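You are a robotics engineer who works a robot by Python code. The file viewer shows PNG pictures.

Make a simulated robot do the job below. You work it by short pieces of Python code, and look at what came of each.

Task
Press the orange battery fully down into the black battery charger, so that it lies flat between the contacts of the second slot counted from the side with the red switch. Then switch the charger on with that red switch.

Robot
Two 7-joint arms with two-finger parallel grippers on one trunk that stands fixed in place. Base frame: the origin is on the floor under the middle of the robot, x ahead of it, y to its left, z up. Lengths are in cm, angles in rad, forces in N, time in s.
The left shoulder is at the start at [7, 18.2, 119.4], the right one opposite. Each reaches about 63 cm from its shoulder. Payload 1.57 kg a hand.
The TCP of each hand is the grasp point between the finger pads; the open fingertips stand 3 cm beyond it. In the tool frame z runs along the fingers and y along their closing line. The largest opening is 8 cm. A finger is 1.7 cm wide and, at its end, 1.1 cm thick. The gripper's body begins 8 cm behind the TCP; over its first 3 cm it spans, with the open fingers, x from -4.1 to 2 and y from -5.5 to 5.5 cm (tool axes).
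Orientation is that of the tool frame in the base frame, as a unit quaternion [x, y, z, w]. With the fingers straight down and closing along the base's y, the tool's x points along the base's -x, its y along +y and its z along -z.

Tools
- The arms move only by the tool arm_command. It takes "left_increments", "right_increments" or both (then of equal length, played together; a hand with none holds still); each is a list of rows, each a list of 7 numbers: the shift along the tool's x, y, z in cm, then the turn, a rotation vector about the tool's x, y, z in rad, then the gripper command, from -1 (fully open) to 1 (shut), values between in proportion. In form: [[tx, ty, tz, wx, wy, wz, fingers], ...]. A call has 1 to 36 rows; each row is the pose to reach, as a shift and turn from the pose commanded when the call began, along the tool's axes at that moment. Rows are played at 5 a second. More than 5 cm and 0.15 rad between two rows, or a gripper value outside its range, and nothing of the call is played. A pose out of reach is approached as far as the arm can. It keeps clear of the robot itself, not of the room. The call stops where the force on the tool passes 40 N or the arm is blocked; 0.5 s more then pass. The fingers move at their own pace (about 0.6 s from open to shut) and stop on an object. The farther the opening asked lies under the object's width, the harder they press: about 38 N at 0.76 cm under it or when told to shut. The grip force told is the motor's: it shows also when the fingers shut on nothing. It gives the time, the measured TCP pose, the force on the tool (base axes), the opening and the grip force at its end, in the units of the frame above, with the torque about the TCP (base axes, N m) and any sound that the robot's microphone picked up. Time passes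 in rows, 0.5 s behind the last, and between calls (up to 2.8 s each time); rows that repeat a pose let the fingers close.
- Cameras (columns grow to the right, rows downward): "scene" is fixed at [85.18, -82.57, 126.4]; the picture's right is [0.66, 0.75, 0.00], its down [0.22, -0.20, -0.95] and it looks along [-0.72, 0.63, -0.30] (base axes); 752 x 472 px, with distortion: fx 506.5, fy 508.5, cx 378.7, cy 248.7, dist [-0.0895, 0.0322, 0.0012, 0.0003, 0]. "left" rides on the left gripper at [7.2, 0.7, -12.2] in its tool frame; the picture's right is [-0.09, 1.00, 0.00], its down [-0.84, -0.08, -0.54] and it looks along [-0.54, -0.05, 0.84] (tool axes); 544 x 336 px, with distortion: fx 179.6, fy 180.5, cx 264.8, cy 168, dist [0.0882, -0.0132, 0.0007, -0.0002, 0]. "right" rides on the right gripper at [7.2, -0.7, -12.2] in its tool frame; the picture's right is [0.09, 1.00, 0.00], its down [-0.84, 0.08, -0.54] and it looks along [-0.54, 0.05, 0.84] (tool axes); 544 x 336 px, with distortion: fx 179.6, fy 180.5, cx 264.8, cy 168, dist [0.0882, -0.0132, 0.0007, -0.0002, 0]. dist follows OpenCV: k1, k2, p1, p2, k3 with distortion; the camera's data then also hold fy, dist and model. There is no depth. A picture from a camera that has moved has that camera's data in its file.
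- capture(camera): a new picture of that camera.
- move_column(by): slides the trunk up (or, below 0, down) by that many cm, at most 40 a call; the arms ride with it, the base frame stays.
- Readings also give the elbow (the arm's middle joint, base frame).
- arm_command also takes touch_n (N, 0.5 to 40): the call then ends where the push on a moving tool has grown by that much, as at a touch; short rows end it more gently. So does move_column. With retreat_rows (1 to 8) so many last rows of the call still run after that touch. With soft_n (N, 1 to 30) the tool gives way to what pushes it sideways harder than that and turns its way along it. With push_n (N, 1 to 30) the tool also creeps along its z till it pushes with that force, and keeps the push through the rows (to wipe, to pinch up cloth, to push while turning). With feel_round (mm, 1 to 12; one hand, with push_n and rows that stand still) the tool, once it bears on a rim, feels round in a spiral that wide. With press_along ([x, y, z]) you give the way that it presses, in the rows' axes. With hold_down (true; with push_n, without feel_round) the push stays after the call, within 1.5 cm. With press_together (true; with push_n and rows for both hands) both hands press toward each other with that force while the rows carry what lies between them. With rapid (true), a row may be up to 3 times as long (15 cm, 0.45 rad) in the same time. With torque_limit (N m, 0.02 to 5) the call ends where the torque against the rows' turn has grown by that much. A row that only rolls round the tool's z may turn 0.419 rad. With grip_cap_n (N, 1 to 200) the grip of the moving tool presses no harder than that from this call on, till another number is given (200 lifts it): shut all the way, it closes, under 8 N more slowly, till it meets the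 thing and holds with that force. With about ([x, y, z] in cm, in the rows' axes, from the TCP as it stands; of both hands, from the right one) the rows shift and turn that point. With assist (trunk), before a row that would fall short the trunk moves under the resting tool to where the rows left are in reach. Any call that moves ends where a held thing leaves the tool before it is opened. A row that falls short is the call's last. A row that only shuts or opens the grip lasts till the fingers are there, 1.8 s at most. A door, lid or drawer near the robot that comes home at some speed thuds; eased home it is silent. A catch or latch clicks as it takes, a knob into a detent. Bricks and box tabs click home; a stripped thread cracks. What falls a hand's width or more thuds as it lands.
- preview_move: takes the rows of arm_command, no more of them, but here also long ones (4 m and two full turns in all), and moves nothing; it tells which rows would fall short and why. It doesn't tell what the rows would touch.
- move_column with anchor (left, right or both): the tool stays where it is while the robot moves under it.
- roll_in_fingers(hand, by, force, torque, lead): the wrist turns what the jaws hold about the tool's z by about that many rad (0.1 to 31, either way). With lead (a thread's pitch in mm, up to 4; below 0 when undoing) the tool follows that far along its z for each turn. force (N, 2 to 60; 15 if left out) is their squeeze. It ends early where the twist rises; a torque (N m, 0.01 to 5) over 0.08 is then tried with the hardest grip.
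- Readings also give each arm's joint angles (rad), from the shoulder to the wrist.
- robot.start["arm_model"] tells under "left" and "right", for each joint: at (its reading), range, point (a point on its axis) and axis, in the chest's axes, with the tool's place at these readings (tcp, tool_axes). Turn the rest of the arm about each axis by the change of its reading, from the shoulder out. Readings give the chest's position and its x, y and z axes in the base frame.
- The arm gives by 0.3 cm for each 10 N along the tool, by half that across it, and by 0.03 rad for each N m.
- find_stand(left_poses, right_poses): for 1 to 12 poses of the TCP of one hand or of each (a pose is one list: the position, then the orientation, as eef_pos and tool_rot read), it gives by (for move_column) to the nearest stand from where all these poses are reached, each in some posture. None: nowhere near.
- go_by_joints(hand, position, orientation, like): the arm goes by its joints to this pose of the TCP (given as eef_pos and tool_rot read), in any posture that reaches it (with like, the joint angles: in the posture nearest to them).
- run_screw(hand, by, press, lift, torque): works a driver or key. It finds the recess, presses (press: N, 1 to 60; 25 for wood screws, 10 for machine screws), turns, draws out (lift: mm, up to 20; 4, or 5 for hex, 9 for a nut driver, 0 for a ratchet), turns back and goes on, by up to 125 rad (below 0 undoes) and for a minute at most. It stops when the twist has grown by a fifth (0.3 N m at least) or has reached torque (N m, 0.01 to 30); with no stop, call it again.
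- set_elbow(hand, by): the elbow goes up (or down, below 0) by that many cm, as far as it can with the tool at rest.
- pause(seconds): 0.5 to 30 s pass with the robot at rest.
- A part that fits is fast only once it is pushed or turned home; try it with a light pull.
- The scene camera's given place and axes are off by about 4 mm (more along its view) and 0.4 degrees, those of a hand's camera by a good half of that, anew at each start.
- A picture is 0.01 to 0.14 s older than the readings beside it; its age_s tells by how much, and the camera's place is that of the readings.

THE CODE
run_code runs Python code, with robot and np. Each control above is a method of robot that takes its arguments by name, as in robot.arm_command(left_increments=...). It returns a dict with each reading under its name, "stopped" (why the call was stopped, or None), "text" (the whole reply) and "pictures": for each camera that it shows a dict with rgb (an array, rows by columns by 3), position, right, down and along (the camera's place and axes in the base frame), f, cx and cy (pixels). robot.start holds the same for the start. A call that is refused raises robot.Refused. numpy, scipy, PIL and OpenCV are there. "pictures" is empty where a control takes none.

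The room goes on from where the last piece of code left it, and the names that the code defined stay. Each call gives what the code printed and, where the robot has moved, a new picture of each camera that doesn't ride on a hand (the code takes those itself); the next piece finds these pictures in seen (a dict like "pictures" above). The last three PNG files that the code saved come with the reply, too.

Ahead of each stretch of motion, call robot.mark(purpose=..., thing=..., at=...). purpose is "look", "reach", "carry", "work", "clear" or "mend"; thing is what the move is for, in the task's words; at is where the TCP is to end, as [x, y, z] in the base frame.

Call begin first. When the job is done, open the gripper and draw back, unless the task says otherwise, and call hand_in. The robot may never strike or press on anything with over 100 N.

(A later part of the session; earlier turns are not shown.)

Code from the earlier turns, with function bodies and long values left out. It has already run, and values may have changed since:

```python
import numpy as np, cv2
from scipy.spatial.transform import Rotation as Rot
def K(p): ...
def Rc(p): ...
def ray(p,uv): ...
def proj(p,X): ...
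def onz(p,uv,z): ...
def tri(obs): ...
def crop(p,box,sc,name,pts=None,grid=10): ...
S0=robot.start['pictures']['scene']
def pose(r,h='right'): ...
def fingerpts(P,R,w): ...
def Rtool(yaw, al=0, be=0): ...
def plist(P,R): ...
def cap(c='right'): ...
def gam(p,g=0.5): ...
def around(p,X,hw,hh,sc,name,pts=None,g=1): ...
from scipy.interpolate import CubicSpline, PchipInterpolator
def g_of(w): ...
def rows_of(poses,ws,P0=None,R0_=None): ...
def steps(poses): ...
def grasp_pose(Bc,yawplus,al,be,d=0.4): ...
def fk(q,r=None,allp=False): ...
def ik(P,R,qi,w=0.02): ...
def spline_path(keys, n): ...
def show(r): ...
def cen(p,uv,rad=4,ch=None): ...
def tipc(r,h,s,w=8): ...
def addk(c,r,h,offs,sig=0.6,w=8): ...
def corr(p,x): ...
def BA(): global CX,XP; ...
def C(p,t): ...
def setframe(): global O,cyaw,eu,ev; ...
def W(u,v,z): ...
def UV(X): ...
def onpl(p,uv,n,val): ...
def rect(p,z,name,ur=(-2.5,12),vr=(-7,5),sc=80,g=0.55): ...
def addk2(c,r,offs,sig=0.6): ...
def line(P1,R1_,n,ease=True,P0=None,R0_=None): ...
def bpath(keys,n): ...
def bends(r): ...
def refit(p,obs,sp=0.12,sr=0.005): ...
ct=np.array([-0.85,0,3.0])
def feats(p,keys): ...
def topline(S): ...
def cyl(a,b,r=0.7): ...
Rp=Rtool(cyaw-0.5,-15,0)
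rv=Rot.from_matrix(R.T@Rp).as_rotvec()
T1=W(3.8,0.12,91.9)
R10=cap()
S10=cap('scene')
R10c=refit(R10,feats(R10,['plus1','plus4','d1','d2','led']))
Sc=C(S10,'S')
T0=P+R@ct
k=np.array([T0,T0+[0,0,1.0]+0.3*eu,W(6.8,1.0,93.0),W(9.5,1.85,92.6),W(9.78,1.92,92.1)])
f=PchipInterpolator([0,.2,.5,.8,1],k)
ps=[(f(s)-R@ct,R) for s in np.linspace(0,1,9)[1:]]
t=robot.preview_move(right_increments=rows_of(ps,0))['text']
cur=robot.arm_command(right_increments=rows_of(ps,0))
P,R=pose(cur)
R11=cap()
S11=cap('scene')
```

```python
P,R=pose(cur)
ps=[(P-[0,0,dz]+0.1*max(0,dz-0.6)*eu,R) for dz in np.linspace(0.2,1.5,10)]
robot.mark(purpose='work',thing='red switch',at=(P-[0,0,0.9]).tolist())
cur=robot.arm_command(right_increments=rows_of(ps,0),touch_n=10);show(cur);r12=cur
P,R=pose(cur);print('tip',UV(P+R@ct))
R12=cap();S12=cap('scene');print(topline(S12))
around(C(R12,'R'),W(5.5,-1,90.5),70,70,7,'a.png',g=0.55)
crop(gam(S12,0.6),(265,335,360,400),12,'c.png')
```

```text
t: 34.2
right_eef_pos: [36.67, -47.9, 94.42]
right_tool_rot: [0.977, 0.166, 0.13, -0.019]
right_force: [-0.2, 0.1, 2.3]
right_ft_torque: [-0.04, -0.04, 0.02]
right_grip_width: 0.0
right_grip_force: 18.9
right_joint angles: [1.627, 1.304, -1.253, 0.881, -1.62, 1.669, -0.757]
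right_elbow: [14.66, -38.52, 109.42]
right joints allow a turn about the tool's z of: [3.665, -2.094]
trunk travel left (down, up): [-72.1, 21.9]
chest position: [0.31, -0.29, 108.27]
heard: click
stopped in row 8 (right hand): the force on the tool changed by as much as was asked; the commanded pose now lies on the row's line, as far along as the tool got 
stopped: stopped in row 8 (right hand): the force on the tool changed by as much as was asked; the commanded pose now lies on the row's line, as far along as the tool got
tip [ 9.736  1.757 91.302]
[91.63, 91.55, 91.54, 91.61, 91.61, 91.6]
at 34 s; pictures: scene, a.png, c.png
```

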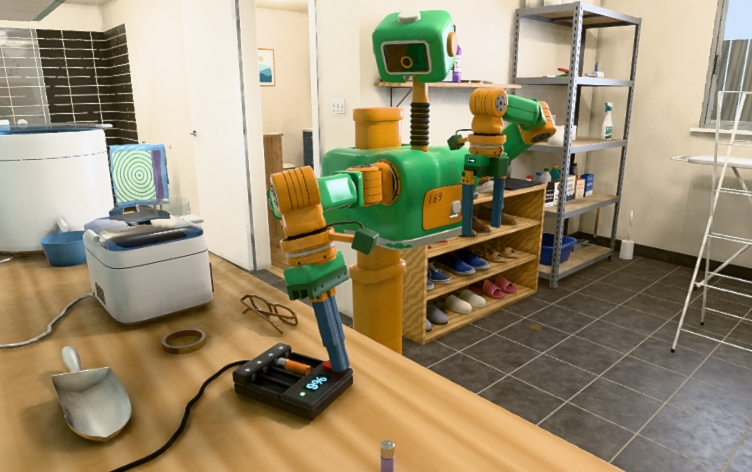

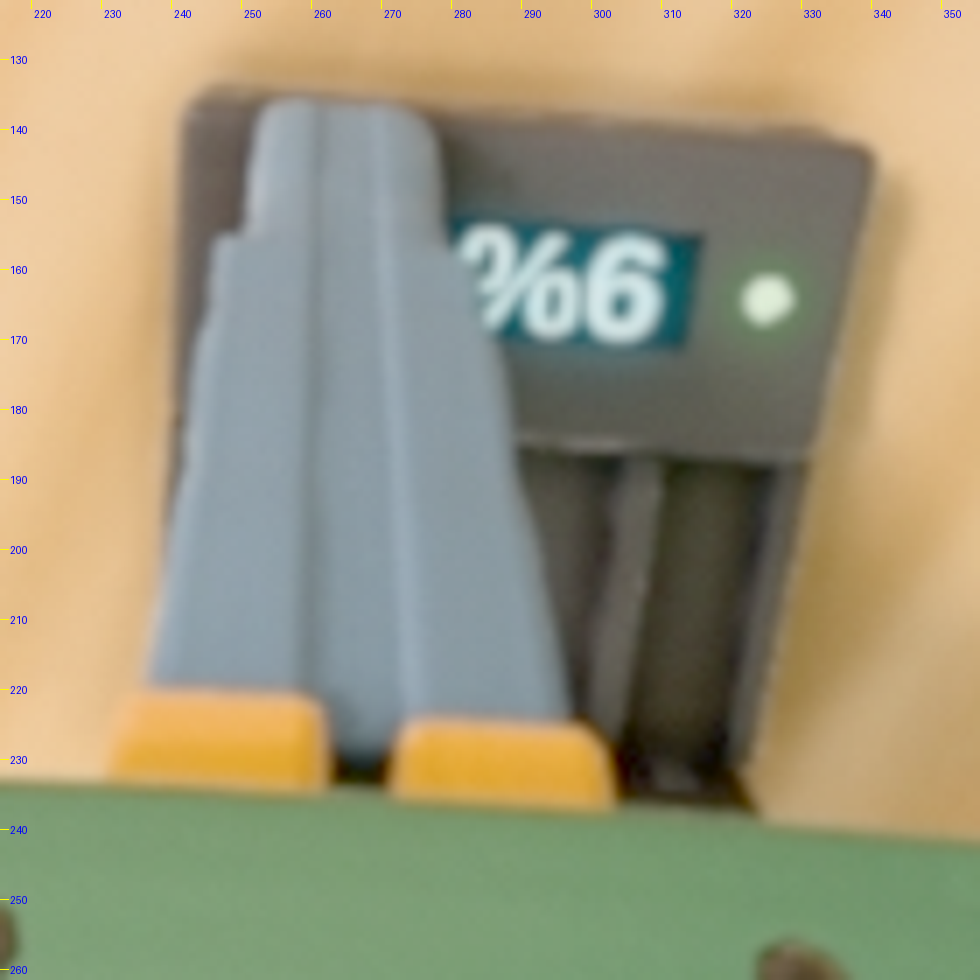

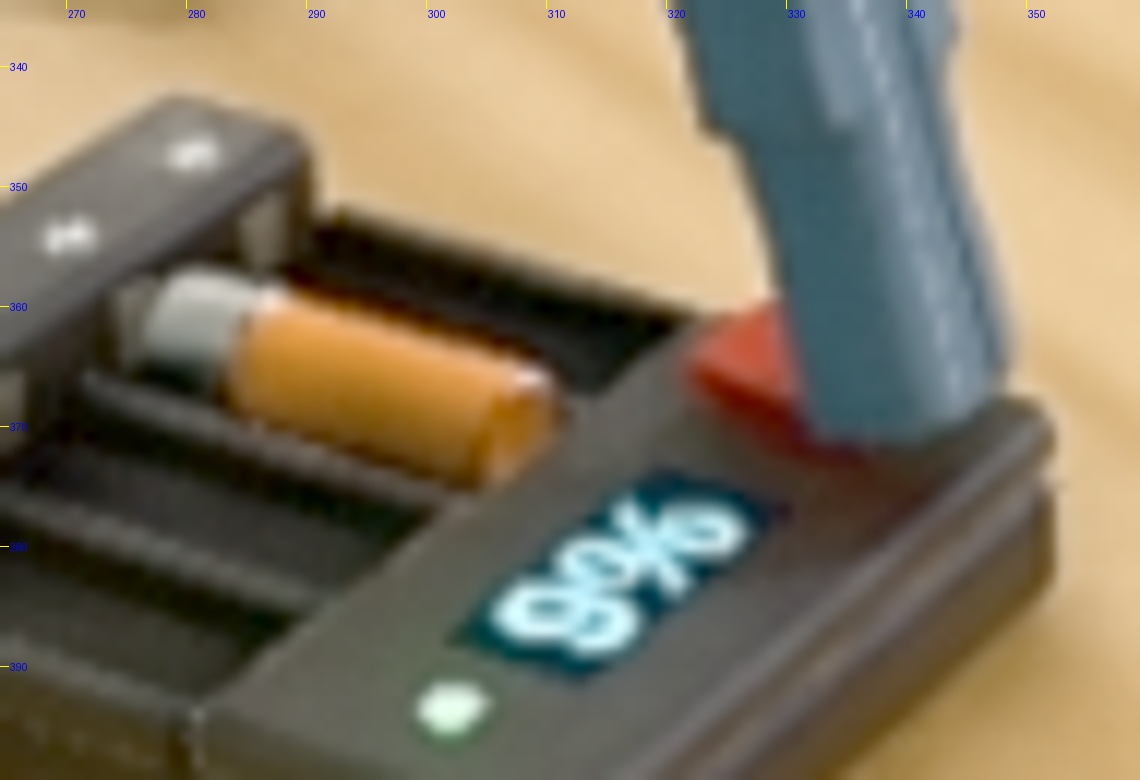

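```python
P,R=pose(cur)
f=PchipInterpolator([0,.25,.6,1],np.array([P,P+[0,0.1,1.8],P+[-2,3.5,6],P+[-4.5,8.5,9]]))
ps=[(f(s),R) for s in np.linspace(0,1,9)[1:]];ws=[0,0,1.5,3.5,5.5,7.5,8,8]
t=robot.preview_move(right_increments=rows_of(ps,ws))['text'];print(t);assert 'every row' in t
robot.mark(purpose='clear',thing='red switch',at=ps[-1][0].tolist())
cur=robot.arm_command(right_increments=rows_of(ps,ws));show(cur)
R13=cap();S13=cap('scene');print(topline(S13),cen(S13,(270,354.5),3.5),cen(S0,(270,354.5),3.5))
around(C(R13,'R'),W(5.5,-1,90.5),55,55,8,'a.png',g=0.7)
crop(gam(S13,0.7),(225,335,360,425),9,'c.png')
```

```text
every row is in reach
t: 36.2
right_eef_pos: [32.28, -39.28, 103.29]
right_tool_rot: [0.978, 0.165, 0.128, -0.018]
right_force: [-0.3, -0.4, 0.1]
right_ft_torque: [-0.01, -0.02, 0.01]
right_grip_width: 8.02
right_grip_force: 0.0
right_joint angles: [1.841, 1.435, -1.124, 1.501, -1.517, 2.032, -0.229]
right_elbow: [11.5, -39.96, 110.72]
right joints allow a turn about the tool's z of: [3.142, -2.443]
trunk travel left (down, up): [-72.1, 21.9]
chest position: [0.16, -0.22, 108.4] 
stopped: None
[91.63, 91.55, 91.64, 91.61, 91.61, 91.63] (np.float64(270.25), np.float64(354.16)) (np.float64(270.2), np.float64(354.62))
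at 36 s; pictures: scene, a.png, c.png
```

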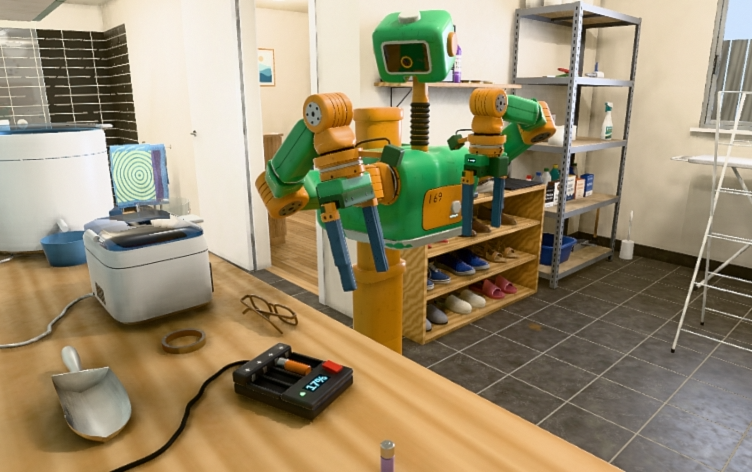

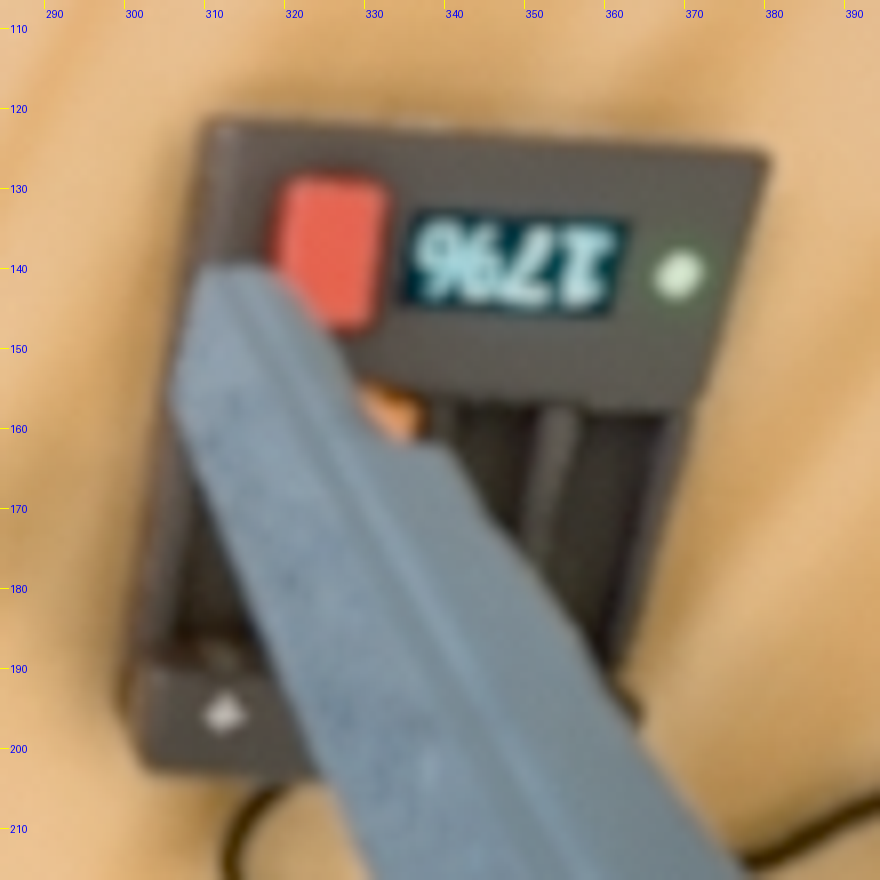

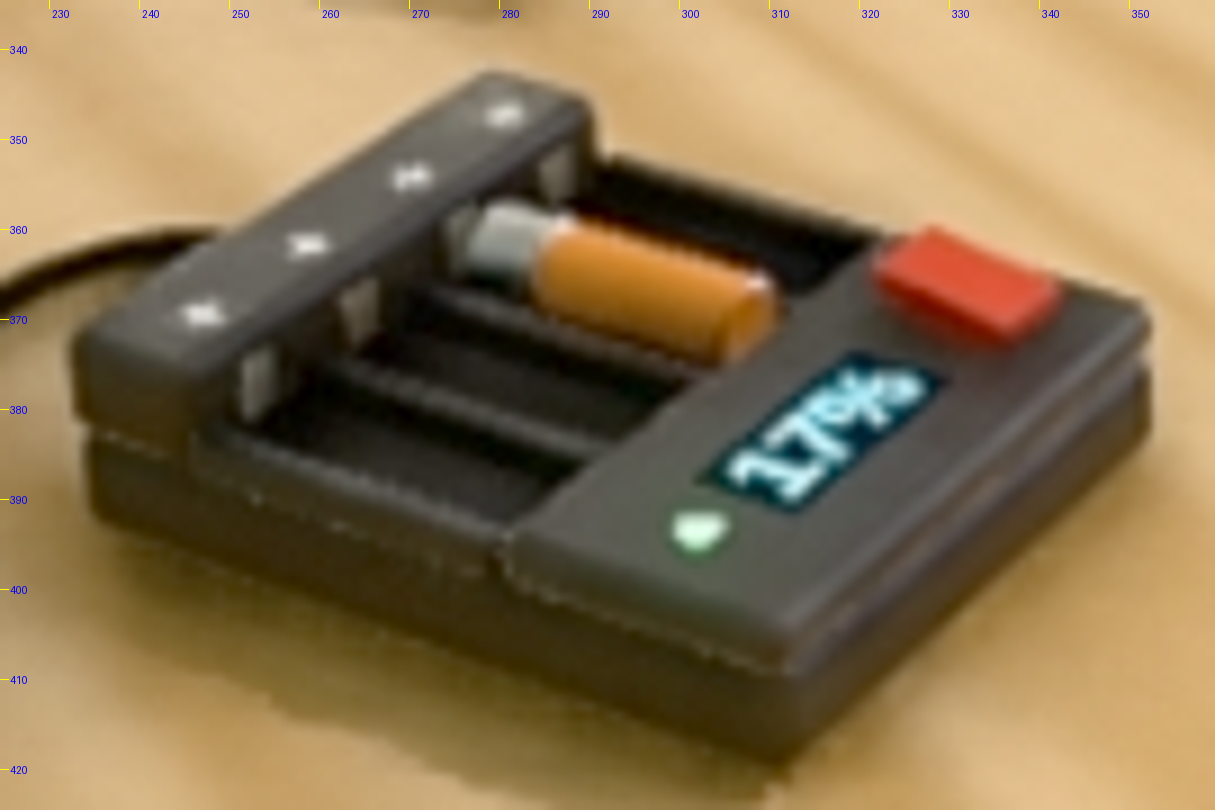

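Request:
hand_in()

```text
Handed in.
```

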